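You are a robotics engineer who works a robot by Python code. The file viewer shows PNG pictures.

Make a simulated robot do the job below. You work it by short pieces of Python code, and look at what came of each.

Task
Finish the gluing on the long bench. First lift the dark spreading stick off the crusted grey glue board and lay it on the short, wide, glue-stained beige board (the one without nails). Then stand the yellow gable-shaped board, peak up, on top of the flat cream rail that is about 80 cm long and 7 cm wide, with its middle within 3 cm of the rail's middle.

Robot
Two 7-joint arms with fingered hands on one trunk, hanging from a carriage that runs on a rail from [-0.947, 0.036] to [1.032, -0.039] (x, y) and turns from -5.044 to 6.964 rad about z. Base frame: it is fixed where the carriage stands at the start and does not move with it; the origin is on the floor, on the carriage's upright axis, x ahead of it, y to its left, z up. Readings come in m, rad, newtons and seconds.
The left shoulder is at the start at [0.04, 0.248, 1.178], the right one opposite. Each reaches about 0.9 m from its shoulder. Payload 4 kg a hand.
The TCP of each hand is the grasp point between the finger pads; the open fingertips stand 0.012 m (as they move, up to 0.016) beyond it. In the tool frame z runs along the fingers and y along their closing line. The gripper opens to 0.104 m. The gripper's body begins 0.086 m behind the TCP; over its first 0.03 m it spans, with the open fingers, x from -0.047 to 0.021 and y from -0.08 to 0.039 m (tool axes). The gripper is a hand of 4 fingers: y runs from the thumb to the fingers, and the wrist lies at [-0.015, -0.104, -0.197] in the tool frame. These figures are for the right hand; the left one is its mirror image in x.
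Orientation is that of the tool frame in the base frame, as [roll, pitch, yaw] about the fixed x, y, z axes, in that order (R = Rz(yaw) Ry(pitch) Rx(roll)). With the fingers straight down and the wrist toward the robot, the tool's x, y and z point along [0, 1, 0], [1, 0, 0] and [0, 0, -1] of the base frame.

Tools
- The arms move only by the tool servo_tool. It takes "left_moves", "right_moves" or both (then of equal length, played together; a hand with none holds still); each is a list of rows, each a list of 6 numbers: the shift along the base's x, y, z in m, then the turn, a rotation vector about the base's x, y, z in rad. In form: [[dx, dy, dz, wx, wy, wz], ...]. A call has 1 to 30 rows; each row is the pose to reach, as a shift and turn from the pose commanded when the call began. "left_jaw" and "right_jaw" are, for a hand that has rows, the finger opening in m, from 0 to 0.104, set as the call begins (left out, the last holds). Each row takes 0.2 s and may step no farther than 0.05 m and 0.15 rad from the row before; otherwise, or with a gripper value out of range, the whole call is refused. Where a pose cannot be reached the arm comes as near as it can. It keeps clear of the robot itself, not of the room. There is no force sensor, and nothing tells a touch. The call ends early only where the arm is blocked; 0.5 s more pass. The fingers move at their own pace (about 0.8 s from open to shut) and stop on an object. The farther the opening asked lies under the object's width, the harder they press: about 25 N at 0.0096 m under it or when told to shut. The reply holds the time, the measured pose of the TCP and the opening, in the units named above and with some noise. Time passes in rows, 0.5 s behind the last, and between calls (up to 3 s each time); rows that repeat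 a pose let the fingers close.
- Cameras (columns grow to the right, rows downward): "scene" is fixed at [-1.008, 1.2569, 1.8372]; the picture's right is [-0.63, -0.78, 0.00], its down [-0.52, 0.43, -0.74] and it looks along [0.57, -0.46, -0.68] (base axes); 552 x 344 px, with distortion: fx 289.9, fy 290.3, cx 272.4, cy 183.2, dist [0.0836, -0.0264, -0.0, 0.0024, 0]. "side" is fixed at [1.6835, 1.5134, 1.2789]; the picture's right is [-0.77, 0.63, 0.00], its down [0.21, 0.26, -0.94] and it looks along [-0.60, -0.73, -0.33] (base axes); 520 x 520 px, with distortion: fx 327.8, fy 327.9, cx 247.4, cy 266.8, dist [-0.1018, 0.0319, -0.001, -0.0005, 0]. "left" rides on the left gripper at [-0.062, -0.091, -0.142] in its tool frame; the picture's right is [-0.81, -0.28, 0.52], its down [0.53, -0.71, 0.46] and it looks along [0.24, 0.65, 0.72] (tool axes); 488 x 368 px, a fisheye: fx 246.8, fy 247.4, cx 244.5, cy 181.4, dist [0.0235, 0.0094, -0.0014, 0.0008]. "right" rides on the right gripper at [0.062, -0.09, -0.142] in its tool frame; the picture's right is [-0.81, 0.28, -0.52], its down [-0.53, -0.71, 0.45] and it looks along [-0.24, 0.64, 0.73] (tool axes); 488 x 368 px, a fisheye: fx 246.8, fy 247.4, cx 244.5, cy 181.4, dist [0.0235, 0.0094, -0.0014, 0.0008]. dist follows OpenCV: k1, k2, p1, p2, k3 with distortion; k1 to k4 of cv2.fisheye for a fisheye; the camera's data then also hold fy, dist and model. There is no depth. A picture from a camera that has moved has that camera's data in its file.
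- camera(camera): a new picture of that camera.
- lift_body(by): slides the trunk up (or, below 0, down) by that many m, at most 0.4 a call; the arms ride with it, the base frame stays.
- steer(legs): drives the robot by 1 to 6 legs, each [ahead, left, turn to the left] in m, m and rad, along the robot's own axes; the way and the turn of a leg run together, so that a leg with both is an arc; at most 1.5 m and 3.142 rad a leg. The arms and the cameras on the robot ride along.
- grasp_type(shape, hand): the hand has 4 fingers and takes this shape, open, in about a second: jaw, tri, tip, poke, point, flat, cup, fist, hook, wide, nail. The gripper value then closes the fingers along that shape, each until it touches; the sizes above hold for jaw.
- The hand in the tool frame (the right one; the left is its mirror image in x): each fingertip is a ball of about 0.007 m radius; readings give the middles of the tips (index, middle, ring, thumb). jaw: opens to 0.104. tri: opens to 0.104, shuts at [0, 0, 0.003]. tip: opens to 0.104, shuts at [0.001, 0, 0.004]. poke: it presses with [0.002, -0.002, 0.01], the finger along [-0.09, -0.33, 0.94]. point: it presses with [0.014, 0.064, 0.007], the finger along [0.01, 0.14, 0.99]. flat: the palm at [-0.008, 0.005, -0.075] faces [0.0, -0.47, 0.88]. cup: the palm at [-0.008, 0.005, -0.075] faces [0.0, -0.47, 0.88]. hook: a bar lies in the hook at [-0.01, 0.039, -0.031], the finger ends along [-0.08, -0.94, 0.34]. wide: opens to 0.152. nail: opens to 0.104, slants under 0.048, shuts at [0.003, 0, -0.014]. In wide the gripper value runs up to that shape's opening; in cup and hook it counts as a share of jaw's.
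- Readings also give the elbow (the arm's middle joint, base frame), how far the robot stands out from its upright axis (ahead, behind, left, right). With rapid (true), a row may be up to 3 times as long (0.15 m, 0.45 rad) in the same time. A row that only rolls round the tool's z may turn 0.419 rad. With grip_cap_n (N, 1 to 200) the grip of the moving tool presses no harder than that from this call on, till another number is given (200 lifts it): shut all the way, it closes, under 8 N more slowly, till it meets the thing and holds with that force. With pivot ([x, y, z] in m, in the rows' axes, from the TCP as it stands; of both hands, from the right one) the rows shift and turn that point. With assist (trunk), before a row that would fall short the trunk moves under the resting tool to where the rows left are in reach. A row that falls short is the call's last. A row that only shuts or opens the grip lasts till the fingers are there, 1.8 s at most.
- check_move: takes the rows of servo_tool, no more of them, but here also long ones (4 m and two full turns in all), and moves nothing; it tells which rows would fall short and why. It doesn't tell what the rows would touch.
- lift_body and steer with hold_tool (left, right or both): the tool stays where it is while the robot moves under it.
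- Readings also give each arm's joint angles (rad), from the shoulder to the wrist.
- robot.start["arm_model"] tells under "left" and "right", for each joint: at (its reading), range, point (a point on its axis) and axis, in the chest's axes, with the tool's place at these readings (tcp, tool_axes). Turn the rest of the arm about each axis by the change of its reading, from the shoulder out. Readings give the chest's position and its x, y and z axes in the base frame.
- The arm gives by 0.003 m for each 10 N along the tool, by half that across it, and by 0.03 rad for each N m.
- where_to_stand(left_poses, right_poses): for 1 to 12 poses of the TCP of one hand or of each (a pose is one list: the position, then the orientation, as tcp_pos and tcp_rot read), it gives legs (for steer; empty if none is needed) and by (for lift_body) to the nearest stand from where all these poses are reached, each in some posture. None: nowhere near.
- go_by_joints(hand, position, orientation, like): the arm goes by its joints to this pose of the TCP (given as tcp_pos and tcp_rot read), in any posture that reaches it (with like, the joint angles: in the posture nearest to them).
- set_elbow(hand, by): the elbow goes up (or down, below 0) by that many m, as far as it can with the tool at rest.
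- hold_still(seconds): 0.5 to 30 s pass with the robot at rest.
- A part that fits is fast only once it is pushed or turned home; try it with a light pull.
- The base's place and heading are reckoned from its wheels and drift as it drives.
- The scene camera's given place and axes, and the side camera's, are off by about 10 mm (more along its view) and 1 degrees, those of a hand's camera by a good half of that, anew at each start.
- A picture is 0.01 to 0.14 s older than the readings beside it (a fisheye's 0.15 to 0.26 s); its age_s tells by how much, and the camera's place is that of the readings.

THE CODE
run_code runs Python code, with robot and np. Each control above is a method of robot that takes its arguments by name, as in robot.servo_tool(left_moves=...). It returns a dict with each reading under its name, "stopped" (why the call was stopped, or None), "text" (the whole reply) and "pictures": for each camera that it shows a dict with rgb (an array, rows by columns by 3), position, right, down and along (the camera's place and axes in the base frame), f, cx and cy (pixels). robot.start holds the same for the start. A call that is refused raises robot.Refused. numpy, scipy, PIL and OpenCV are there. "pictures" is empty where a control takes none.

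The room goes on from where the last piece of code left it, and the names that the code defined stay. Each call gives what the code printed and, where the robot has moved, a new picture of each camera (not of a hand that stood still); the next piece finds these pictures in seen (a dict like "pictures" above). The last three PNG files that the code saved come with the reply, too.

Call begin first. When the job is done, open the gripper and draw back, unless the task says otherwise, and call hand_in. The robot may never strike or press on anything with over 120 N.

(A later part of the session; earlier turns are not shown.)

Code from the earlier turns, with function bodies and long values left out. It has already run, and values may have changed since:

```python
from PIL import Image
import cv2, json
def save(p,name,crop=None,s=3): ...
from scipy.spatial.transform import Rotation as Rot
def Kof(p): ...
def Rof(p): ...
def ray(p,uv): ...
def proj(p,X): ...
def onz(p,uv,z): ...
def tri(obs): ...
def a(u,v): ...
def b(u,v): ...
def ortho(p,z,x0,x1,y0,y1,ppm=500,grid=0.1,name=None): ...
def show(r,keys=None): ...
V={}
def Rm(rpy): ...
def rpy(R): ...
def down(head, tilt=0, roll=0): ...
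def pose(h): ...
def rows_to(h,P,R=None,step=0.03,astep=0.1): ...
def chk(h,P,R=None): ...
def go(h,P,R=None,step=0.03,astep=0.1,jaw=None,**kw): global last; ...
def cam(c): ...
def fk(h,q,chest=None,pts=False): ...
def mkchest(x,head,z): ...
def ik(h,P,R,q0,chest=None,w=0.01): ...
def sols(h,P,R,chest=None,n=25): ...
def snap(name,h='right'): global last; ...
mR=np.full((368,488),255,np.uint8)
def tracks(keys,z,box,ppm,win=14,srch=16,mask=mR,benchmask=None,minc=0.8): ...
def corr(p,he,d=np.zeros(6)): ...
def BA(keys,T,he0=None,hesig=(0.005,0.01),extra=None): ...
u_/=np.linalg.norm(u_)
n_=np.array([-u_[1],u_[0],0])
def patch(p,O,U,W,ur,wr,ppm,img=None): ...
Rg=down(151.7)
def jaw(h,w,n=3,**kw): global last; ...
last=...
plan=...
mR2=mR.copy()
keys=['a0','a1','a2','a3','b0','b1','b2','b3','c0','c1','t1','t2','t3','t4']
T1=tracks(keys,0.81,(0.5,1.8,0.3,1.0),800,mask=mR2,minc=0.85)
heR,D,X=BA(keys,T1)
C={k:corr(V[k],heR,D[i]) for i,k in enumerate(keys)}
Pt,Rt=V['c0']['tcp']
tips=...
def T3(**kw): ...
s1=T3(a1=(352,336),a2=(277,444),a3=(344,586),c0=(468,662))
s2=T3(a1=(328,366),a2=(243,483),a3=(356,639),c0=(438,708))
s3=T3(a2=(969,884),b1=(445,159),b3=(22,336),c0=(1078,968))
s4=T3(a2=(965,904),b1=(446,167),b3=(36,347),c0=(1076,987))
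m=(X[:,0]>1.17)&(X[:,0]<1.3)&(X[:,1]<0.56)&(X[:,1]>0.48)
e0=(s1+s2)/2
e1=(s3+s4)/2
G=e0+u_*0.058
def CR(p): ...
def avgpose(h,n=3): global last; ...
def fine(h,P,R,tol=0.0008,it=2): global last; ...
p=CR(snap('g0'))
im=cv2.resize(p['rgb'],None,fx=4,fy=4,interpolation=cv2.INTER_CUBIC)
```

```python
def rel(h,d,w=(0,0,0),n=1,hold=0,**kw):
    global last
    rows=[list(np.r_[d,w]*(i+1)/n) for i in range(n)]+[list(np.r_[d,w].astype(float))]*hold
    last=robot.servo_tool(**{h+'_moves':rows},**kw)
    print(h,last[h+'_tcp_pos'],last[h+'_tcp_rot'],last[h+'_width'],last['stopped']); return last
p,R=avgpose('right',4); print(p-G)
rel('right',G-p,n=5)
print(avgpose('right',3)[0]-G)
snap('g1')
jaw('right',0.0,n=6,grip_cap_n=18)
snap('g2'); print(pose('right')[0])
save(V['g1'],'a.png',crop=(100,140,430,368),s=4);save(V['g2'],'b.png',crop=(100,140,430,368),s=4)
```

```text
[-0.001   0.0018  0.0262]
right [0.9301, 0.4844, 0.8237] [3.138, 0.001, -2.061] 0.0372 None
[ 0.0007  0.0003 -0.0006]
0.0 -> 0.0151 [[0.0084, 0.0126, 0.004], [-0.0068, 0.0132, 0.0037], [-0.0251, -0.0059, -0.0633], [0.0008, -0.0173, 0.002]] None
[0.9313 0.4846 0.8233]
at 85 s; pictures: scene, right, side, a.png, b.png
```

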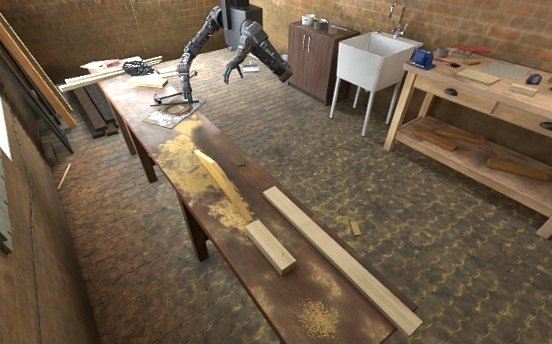

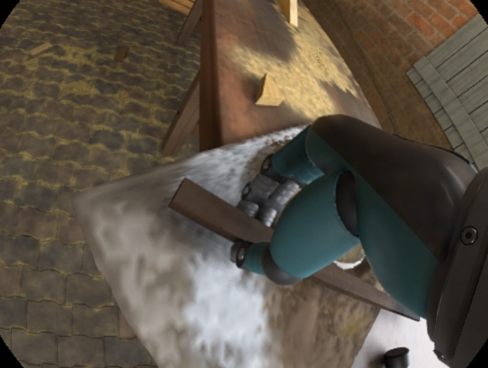

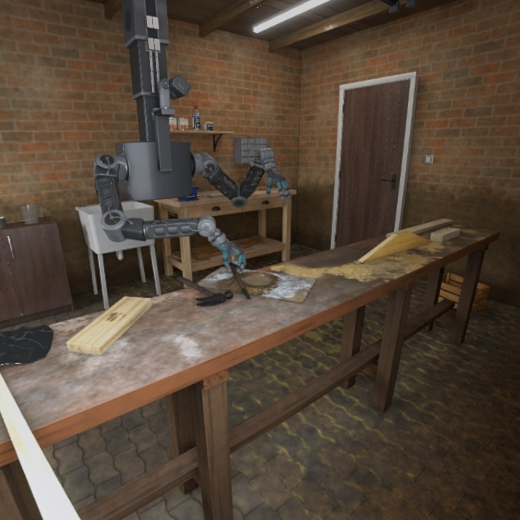

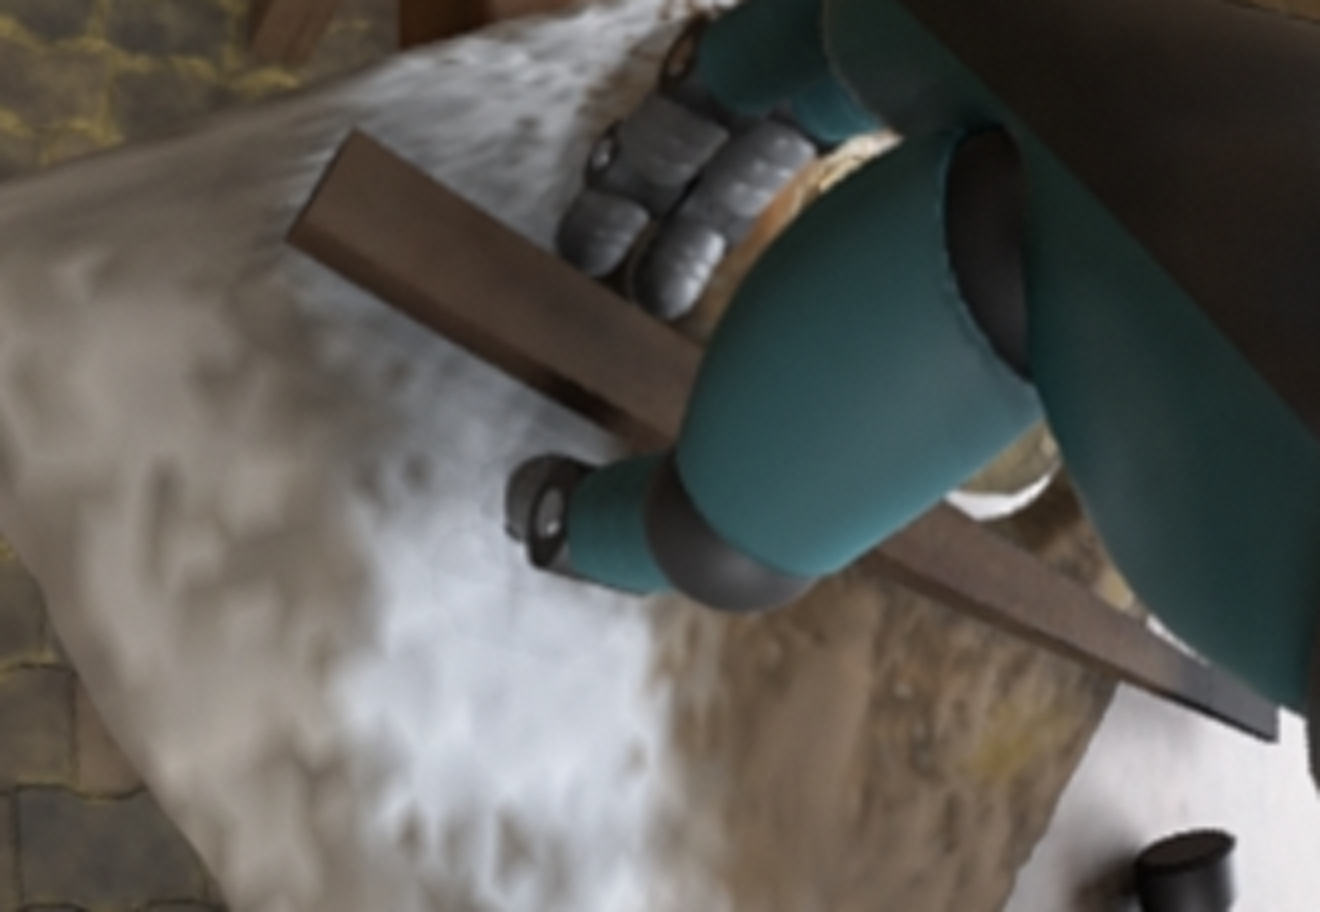

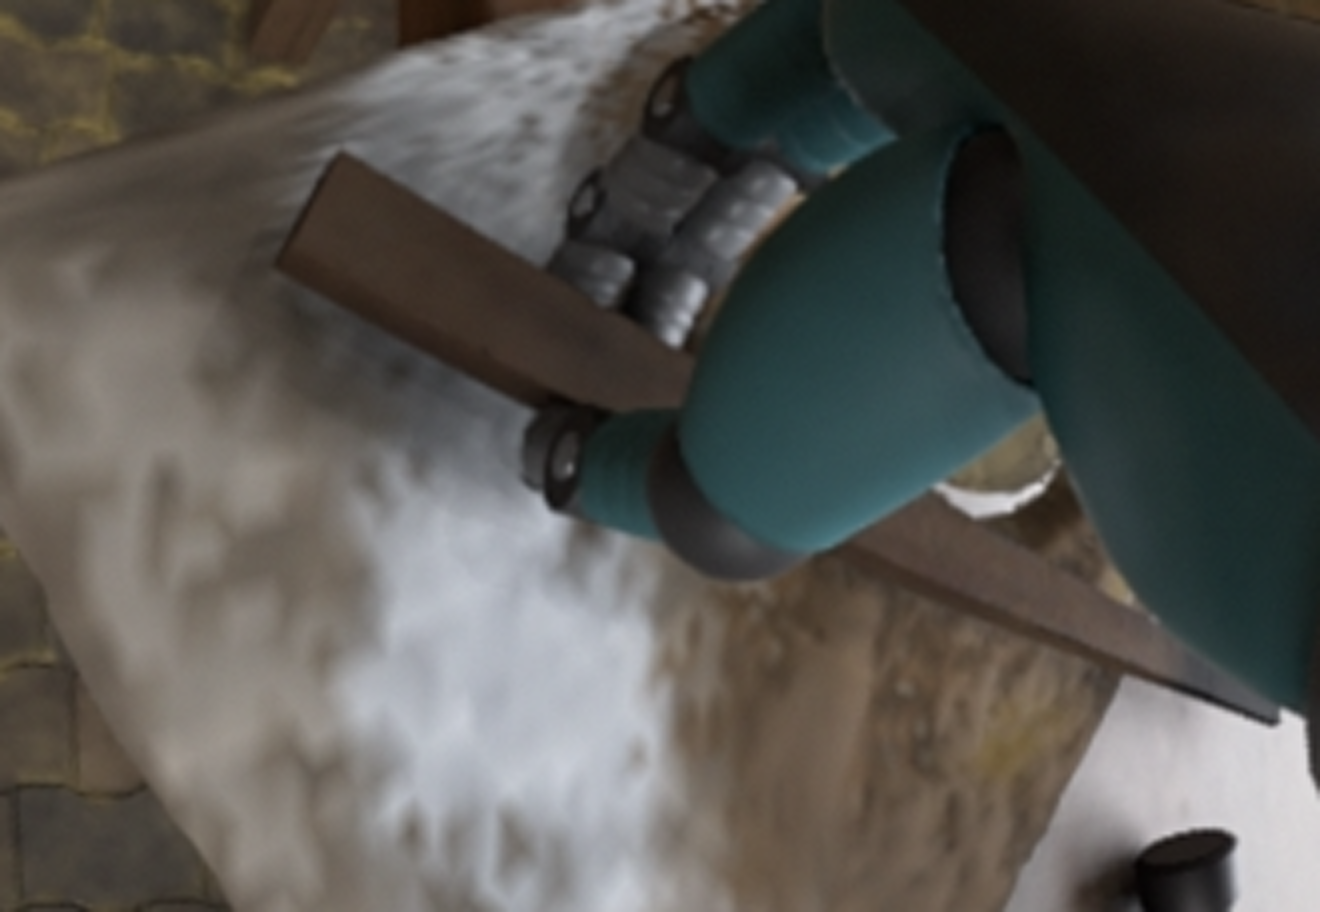

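```python
rel('right',[0,0,0.02],n=5)
snap('g3'); print(last['right_fingertips'])
save(V['g3'],'a.png',crop=(100,140,430,368),s=4)
save(cam('side'),'b.png',crop=(170,230,330,330),s=8)
```

```text
right [0.9304, 0.4829, 0.8441] [-3.141, 0.0, -2.064] 0.015 None
[[0.0081, 0.012, 0.0052], [-0.0068, 0.0132, 0.0037], [-0.025, -0.0044, -0.0655], [0.0008, -0.0173, 0.002]]
at 86 s; pictures: scene, right, side, a.png, b.png
```

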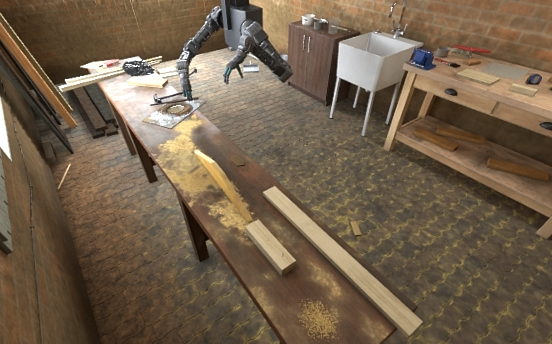

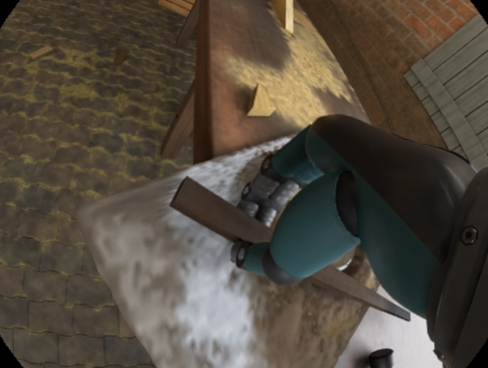

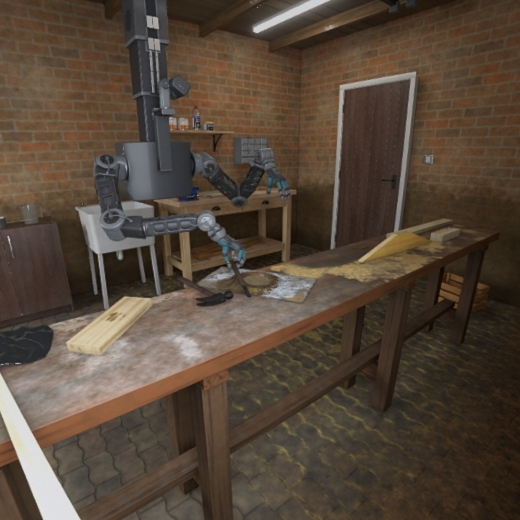

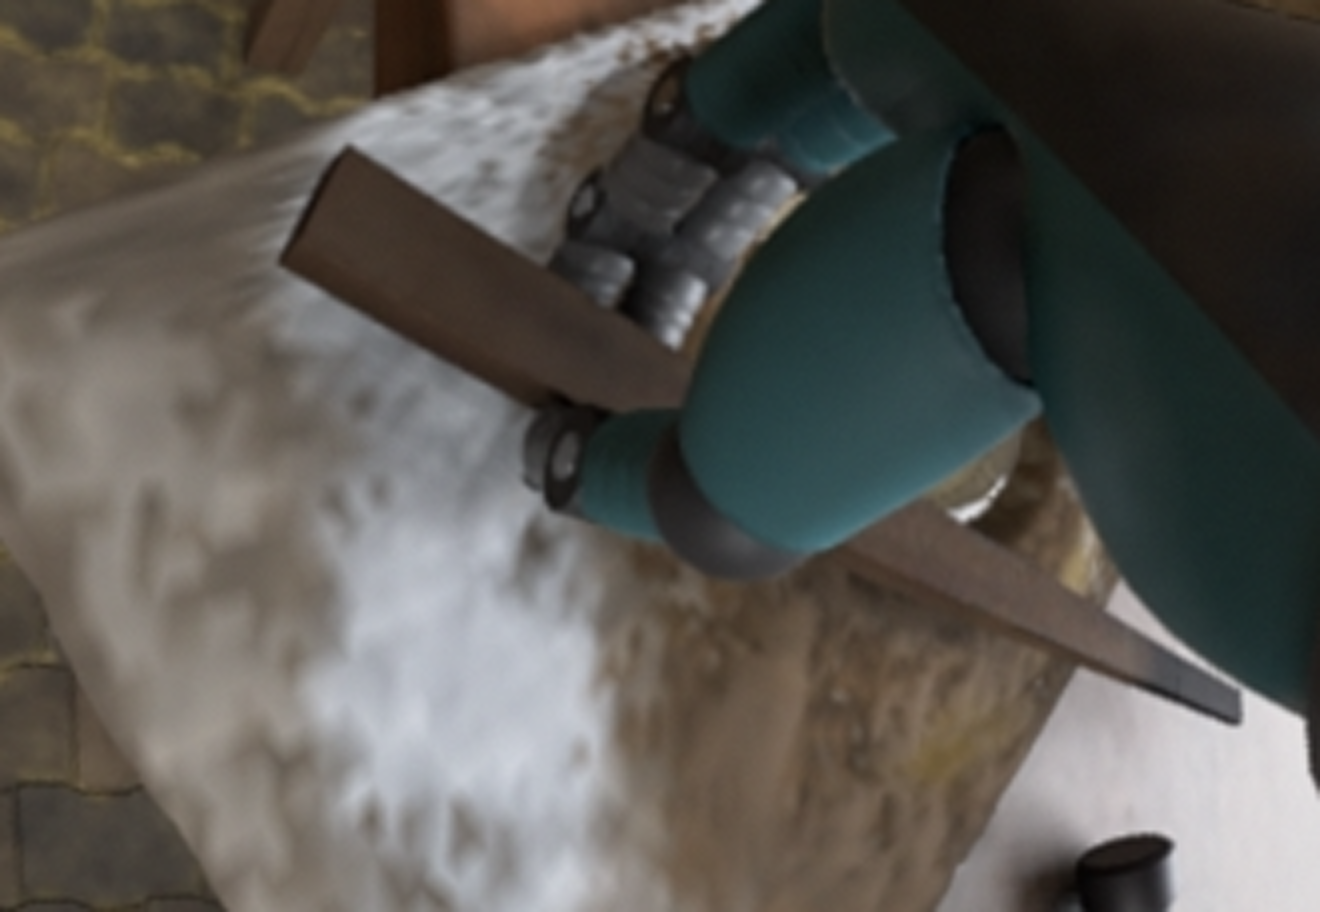

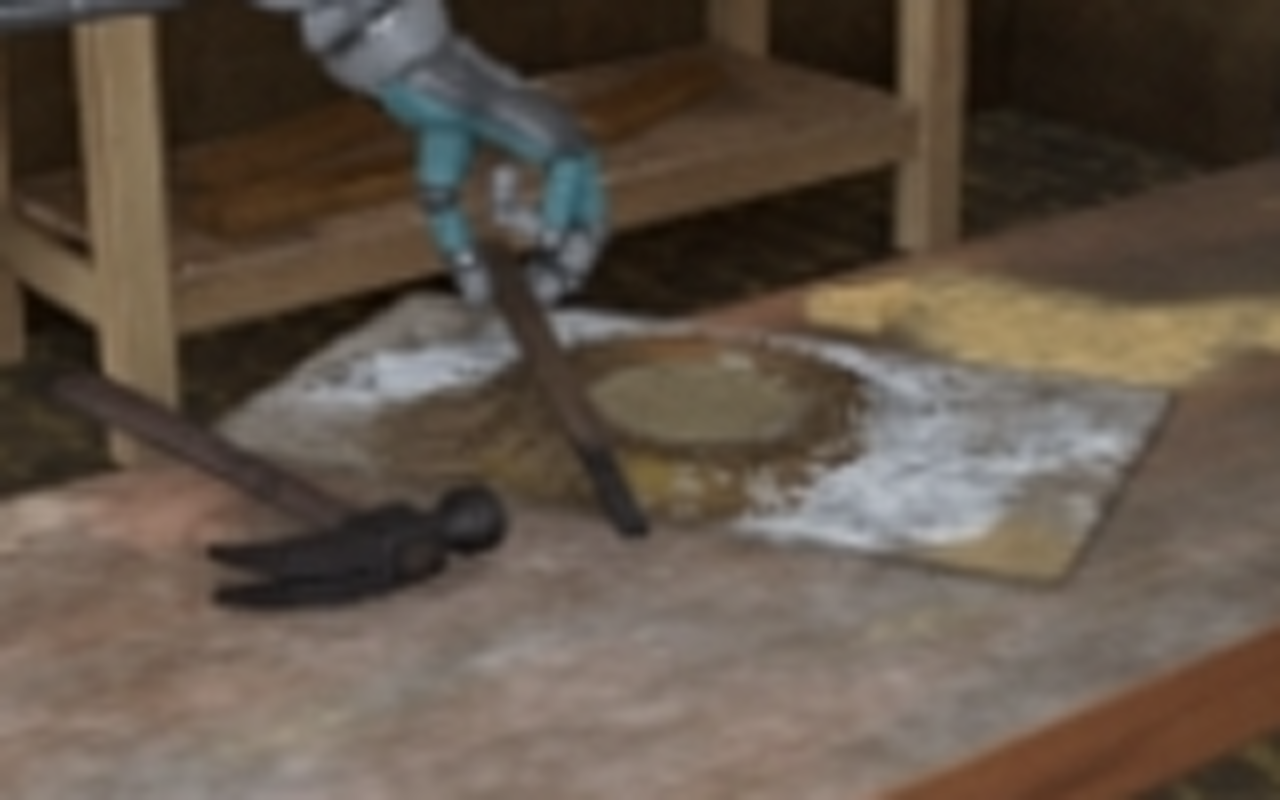

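```python
jaw('right',0.0,n=3,grip_cap_n=28)
snap('g4')
rel('right',[0,0,0.015],n=4)
snap('g5')
last=robot.hold_still(seconds=3); snap('g6'); print(last['right_fingertips'],last['right_width'])
out=[cv2.resize(V[k]['rgb'][165:340,150:430],None,fx=2.7,fy=2.7,interpolation=cv2.INTER_CUBIC) for k in ['g3','g4','g5','g6']]
Image.fromarray(np.vstack([np.hstack(out[:2]),np.hstack(out[2:])])).save('a.png')
save(cam('side'),'b.png',crop=(170,230,330,330),s=8)
```

```text
0.0 -> 0.0133 [[0.01, 0.0118, 0.004], [-0.0094, 0.0121, 0.0045], [-0.0247, -0.0049, -0.0654], [0.001, -0.018, 0.0019]] None
right [0.9316, 0.4843, 0.8612] [-3.141, 0.0, -2.064] 0.0132 None
[[0.01, 0.0118, 0.004], [-0.0094, 0.0121, 0.0045], [-0.0247, -0.0049, -0.0654], [0.001, -0.018, 0.0019]] 0.0132
at 93 s; pictures: scene, right, side, a.png, b.png
```

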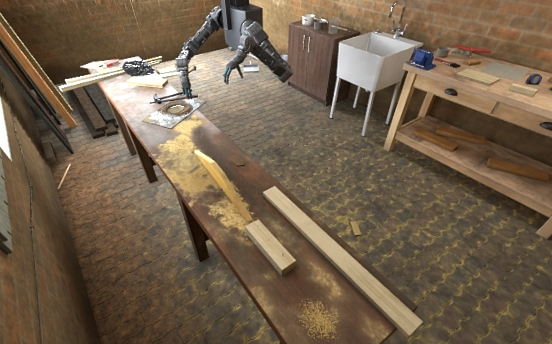

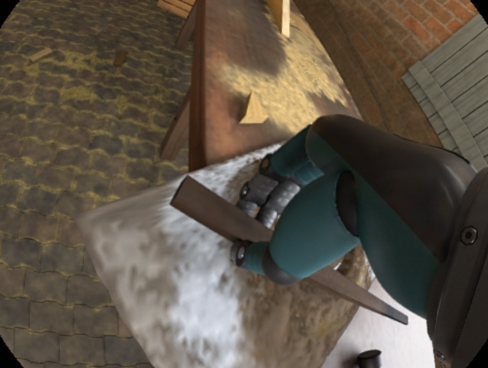

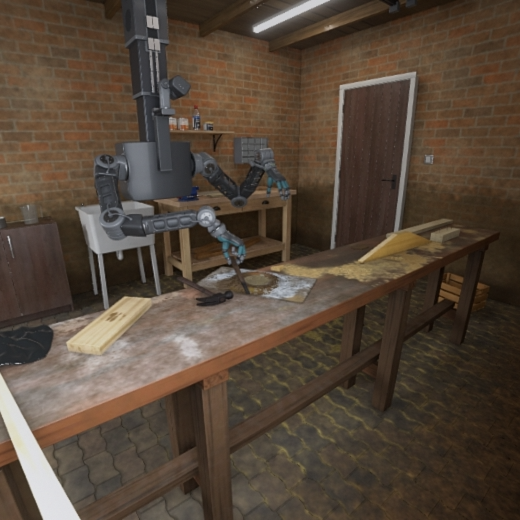

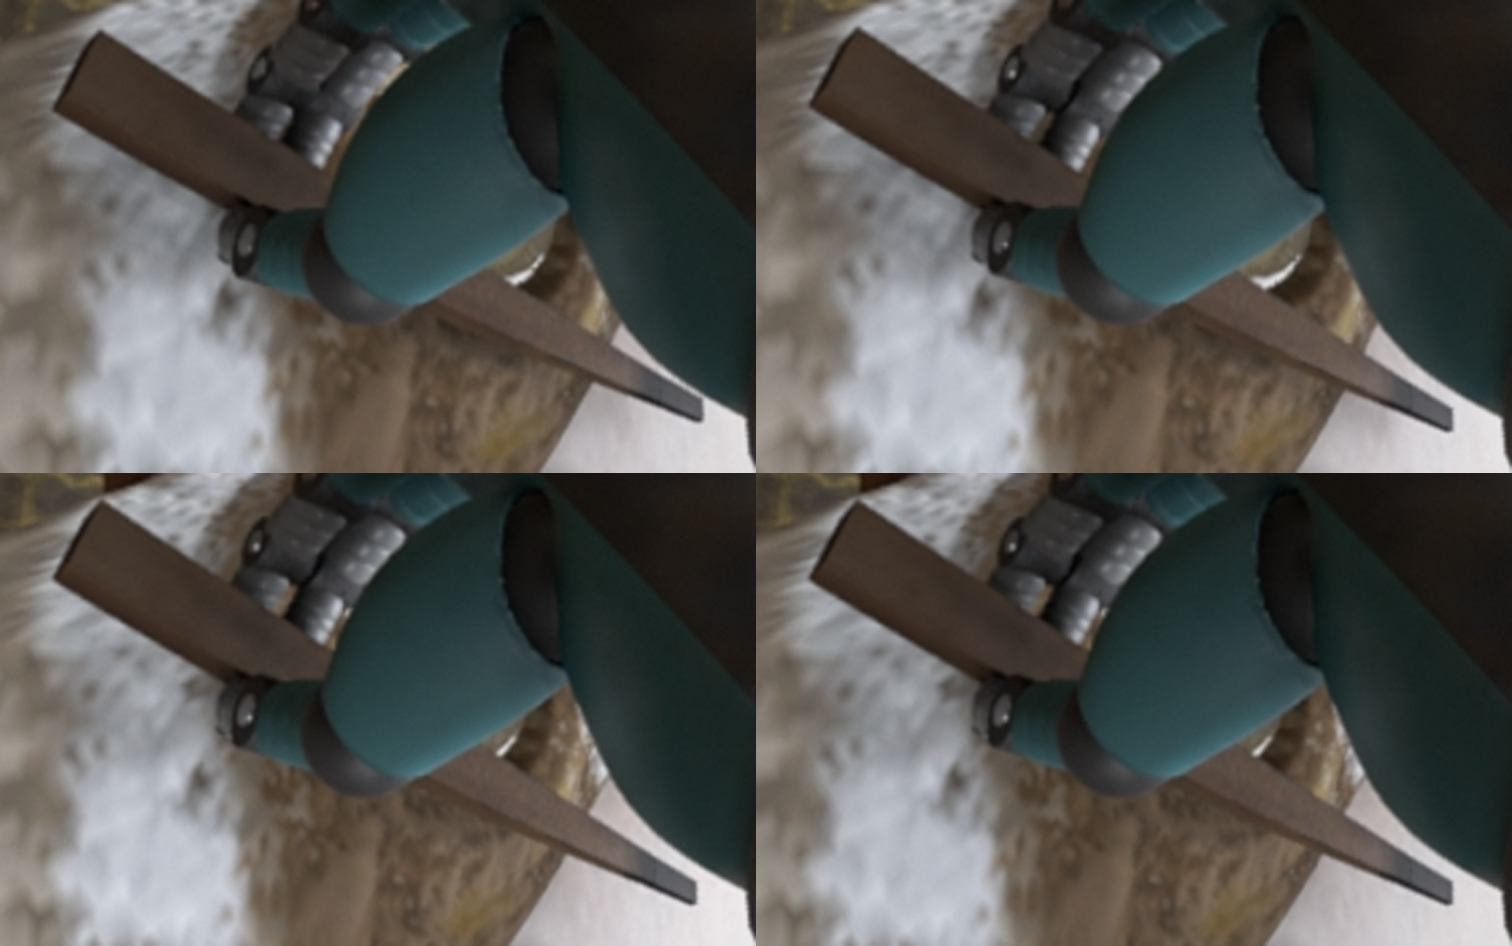

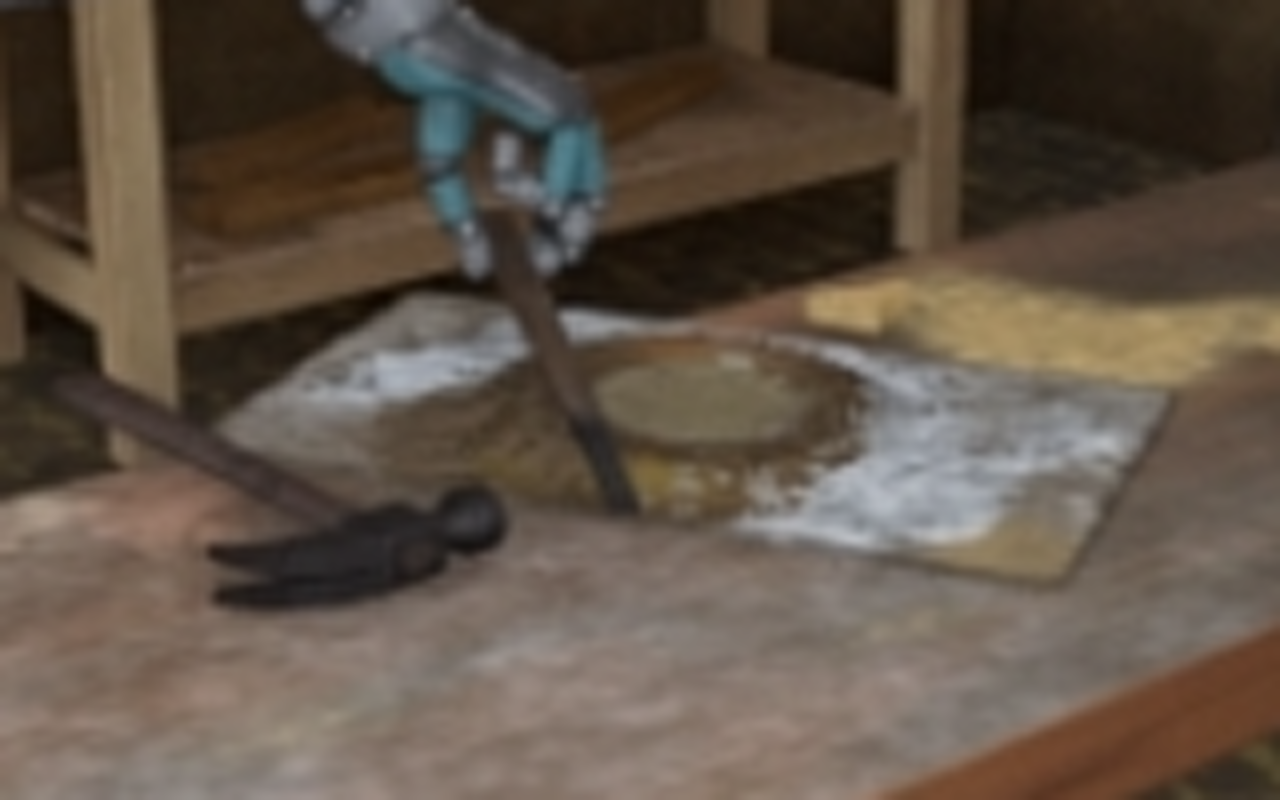

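```python
def stick_in_hand(key,uvtip,uvnear):
    p=CR(V[key]); Pt,Rt=V[key]['tcp']; g=Pt+Rt@np.array([0,-0.003,0.0]); out=[]
    for uv,dist in ((uvtip,0.281),(uvnear,0.058)):
        d=ray(p,uv); o=p['position']-g; bq=o@d; disc=bq*bq-(o@o-dist**2)
        ts=[-bq+np.sqrt(max(disc,0)),-bq-np.sqrt(max(disc,0))]
        out.append([Rt.T@(p['position']+t*d-Pt) for t in ts])
    return out
print(stick_in_hand('g6',(150+696/2.7-.5,165+(890-473)/2.7-.5),(150+85/2.7-.5,165+(535-473)/2.7-.5)))
print(stick_in_hand('g1',(100+1277/4-.5,140+722/4-.5),(100+328/4-.5,140+172/4-.5)))
rel('right',[0,0,0.06],n=8); snap('g7')
i1=ortho(C['b2'],0.828,1.25,1.7,0.4,0.8,1700,grid=0.05); i2=ortho(CR(V['r0']),0.828,1.25,1.7,0.4,0.8,1700,grid=0.05)
Image.fromarray(np.hstack([i1,i2])).save('a.png')
print(onz(C['b2'],a(862,966),0.802),onz(C['b2'],a(862,966),0.828))
print(chk('right',[1.387,0.524,0.92],down(130.5)))
```

```text
[[array([-0.28  ,  0.0073,  0.0211]), array([ 0.1765, -0.1142, -0.1883])], [array([0.0563, 0.0074, 0.0091]), array([ 0.0573, -0.0039, -0.0088])]]
[[array([-0.281 ,  0.0005,  0.0022]), array([ 0.1784, -0.1161, -0.1853])], [array([0.0566, 0.0077, 0.0069]), array([ 0.0573, -0.0027, -0.0091])]]
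right [0.9307, 0.4836, 0.9197] [-3.141, 0.0, -2.064] 0.0132 None
[1.6204 0.6726 0.802 ] [1.6107 0.6529 0.828 ]
every row is in reach
right fingertips at the last pose, as now bent (base frame): [[1.373, 0.528, 0.916], [1.384, 0.538, 0.916], [1.408, 0.538, 0.984], [1.397, 0.511, 0.916]]
at 96 s; pictures: scene, right, side, a.png
```

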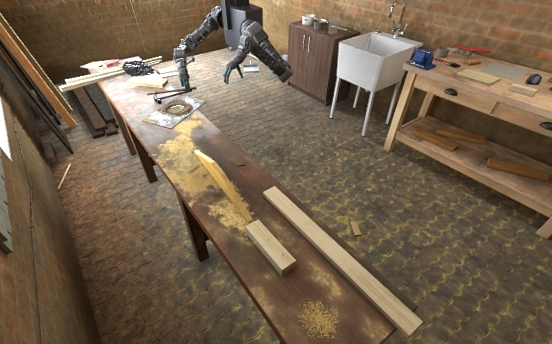

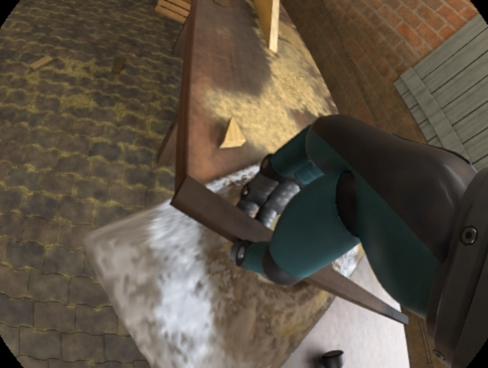

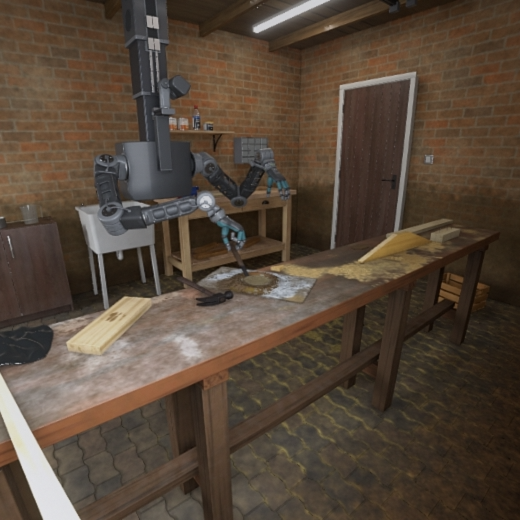

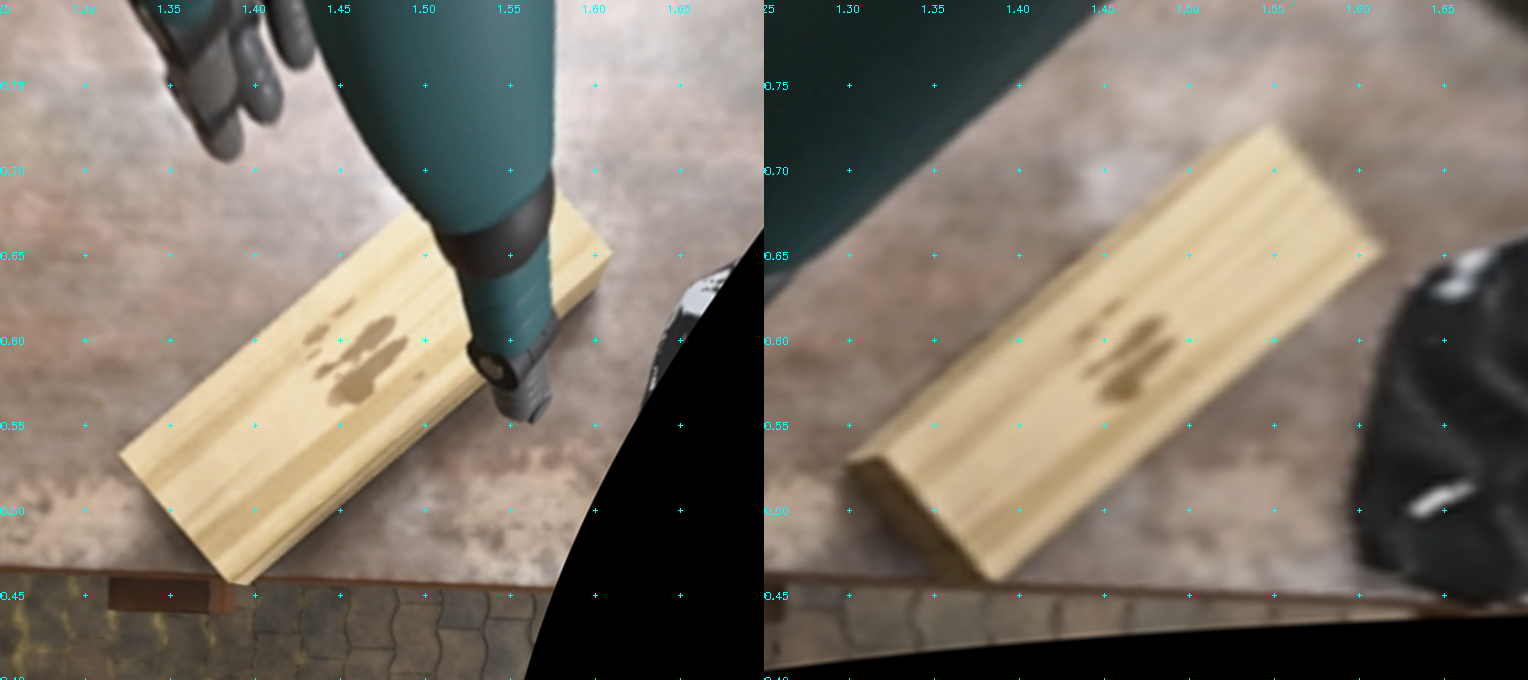

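```python
Bc=np.array([1.4655,0.5927,0.828]); bd=np.array([np.cos(np.radians(40.8)),np.sin(np.radians(40.8)),0])
Rp=down(128.8,roll=-2.3)
Pp=Bc-0.104*bd+0.003*Rp[:,1]; Pp[2]=0.8405; print(Pp, Pp+Rp@np.array([-0.28,0.007,0.021]))
go('right',[Pp[0],Pp[1],0.92],Rp,step=0.016)
snap('p0')
go('right',Pp+[0,0,0.025],Rp,step=0.01)
snap('p1'); print(last['right_joint angles'],last['right_elbow'],last['right_fingertips'])
save(V['p1'],'a.png',s=3)
save(cam('side'),'b.png',crop=(40,250,200,370),s=8)
```

```text
[1.3849 0.5271 0.8405] [1.5992 0.7084 0.8308]
right at [1.3845 0.5276 0.9167] err [-0.0004  0.0005 -0.0033] rot err [0.0005 0.0019 0.0035] w 0.0126
right at [1.3871 0.5256 0.8661] err [ 0.0022 -0.0015  0.0006] rot err [ 0.0018  0.0003 -0.0055] w 0.0126
[0.663, 1.056, -0.812, 1.529, 1.436, -0.876, -0.51] [1.5259, 0.1051, 1.11] [[0.0078, 0.0131, 0.0039], [-0.0074, 0.0123, 0.0033], [-0.0247, -0.0049, -0.0654], [0.0009, -0.0165, 0.0028]]
at 105 s; pictures: scene, right, side, a.png, b.png
```

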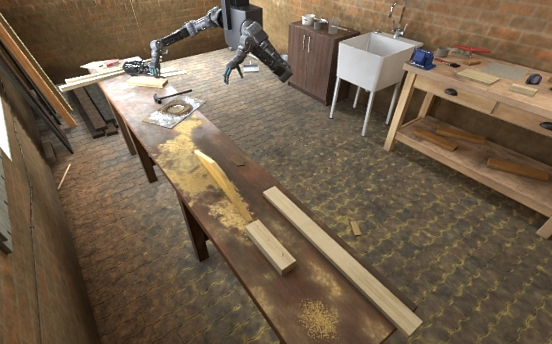

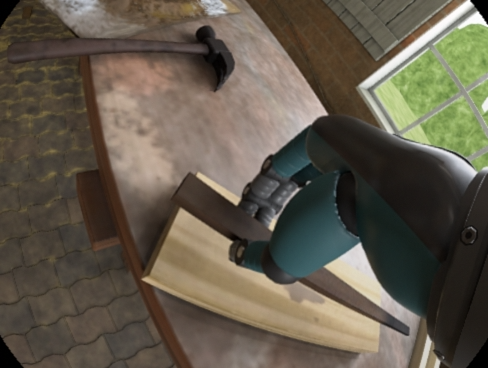

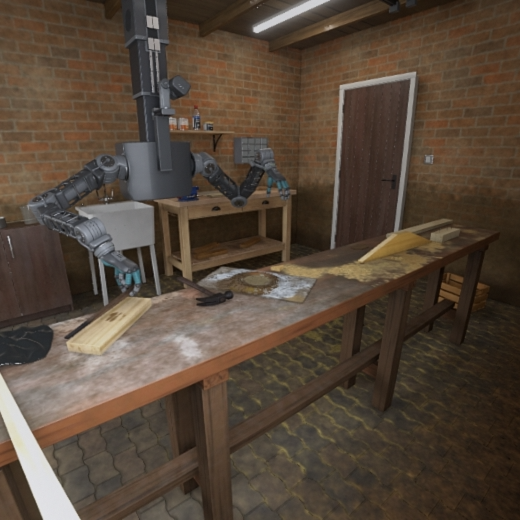

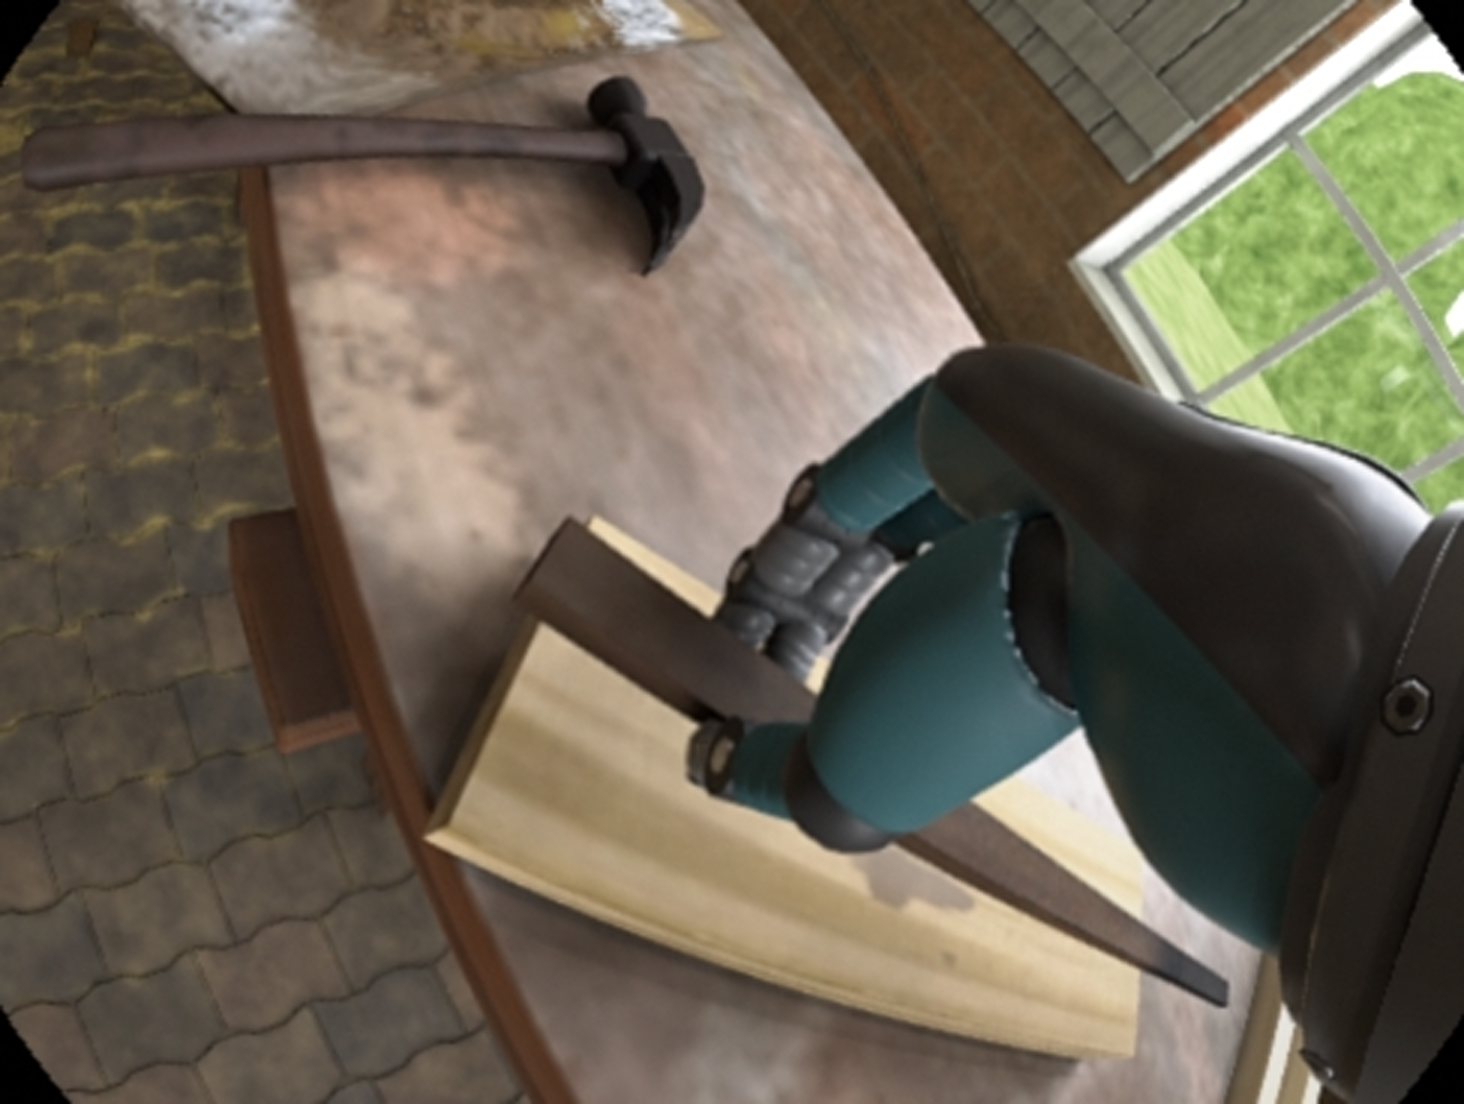

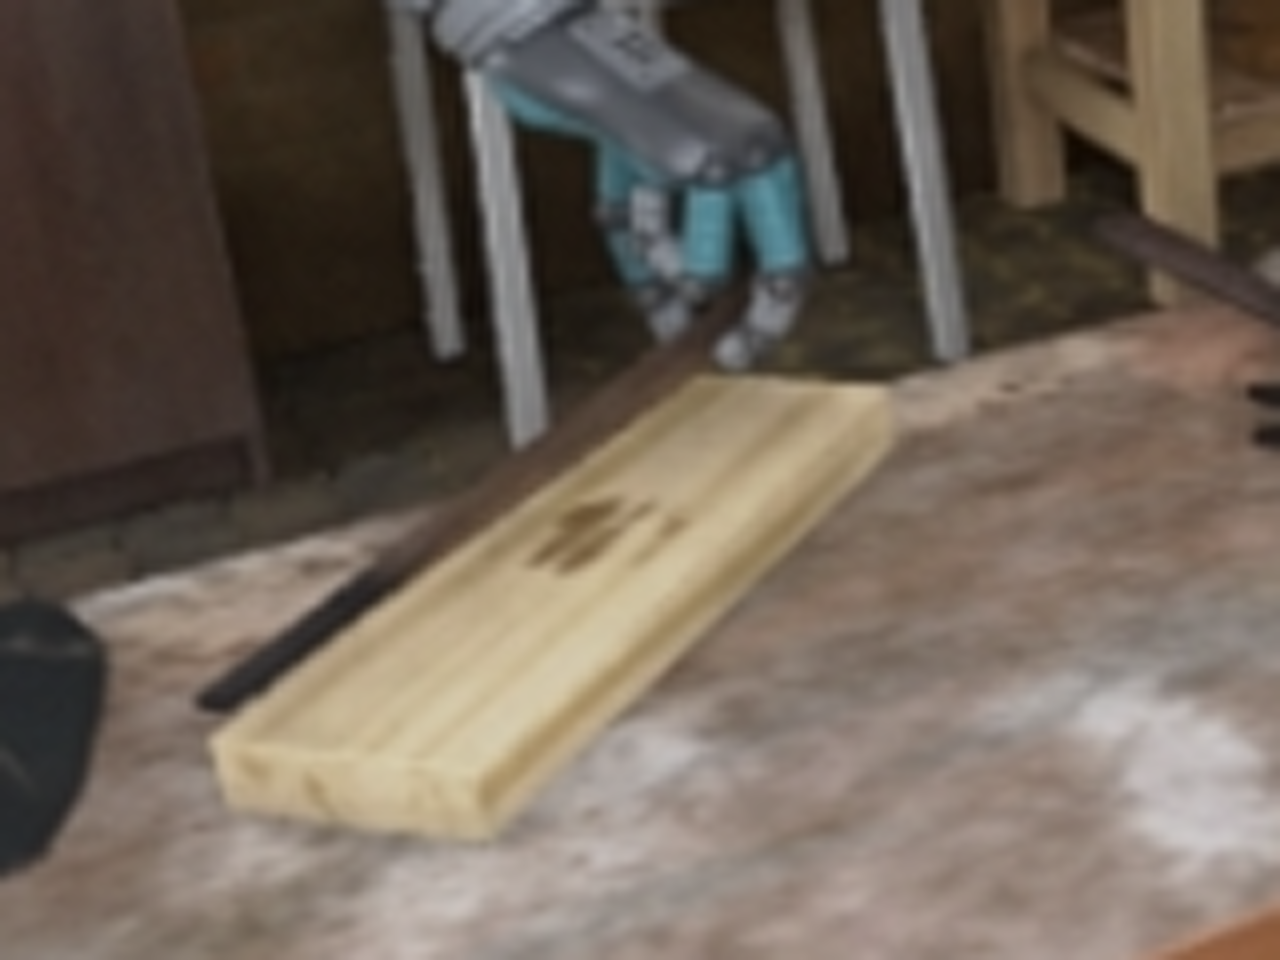

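```python
tip=stick_in_hand('p1',a(1228,992),a(545,555))[0][0]; print(tip)
yaw=np.degrees(np.arctan2(tip[1]+0.003,-tip[0])); pit=np.degrees(np.arctan2(tip[2]-0.0022,-tip[0])); print(yaw,pit)
Rp=down(130.8-yaw,roll=-(pit-1.6))
Pp=Bc-0.104*bd+0.003*Rp[:,1]; Pp[2]=0.8405; print(Pp, Pp+Rp@tip)
go('right',Pp+[0,0,0.02],Rp,step=0.005,astep=0.02)
p,R=avgpose('right',3)
rel('right',Pp-p,n=7)
print(avgpose('right',3)[0]-Pp)
snap('p2')
save(V['p2'],'a.png',s=3)
save(cam('side'),'b.png',crop=(40,250,200,370),s=8)
```

```text
[-0.2804 -0.0094  0.0175]
-1.3101722719002 3.129740747580384
[1.3848 0.527  0.8405] [1.5993 0.7082 0.8305]
right at [1.3833 0.5277 0.8612] err [-0.0015  0.0007  0.0007] rot err [-0.0017 -0.002   0.0056] w 0.0125
right [1.3826, 0.5283, 0.8409] [-3.139, 0.029, -2.401] 0.0125 None
[-0.002   0.0014  0.0007]
at 111 s; pictures: scene, right, side, a.png, b.png
```

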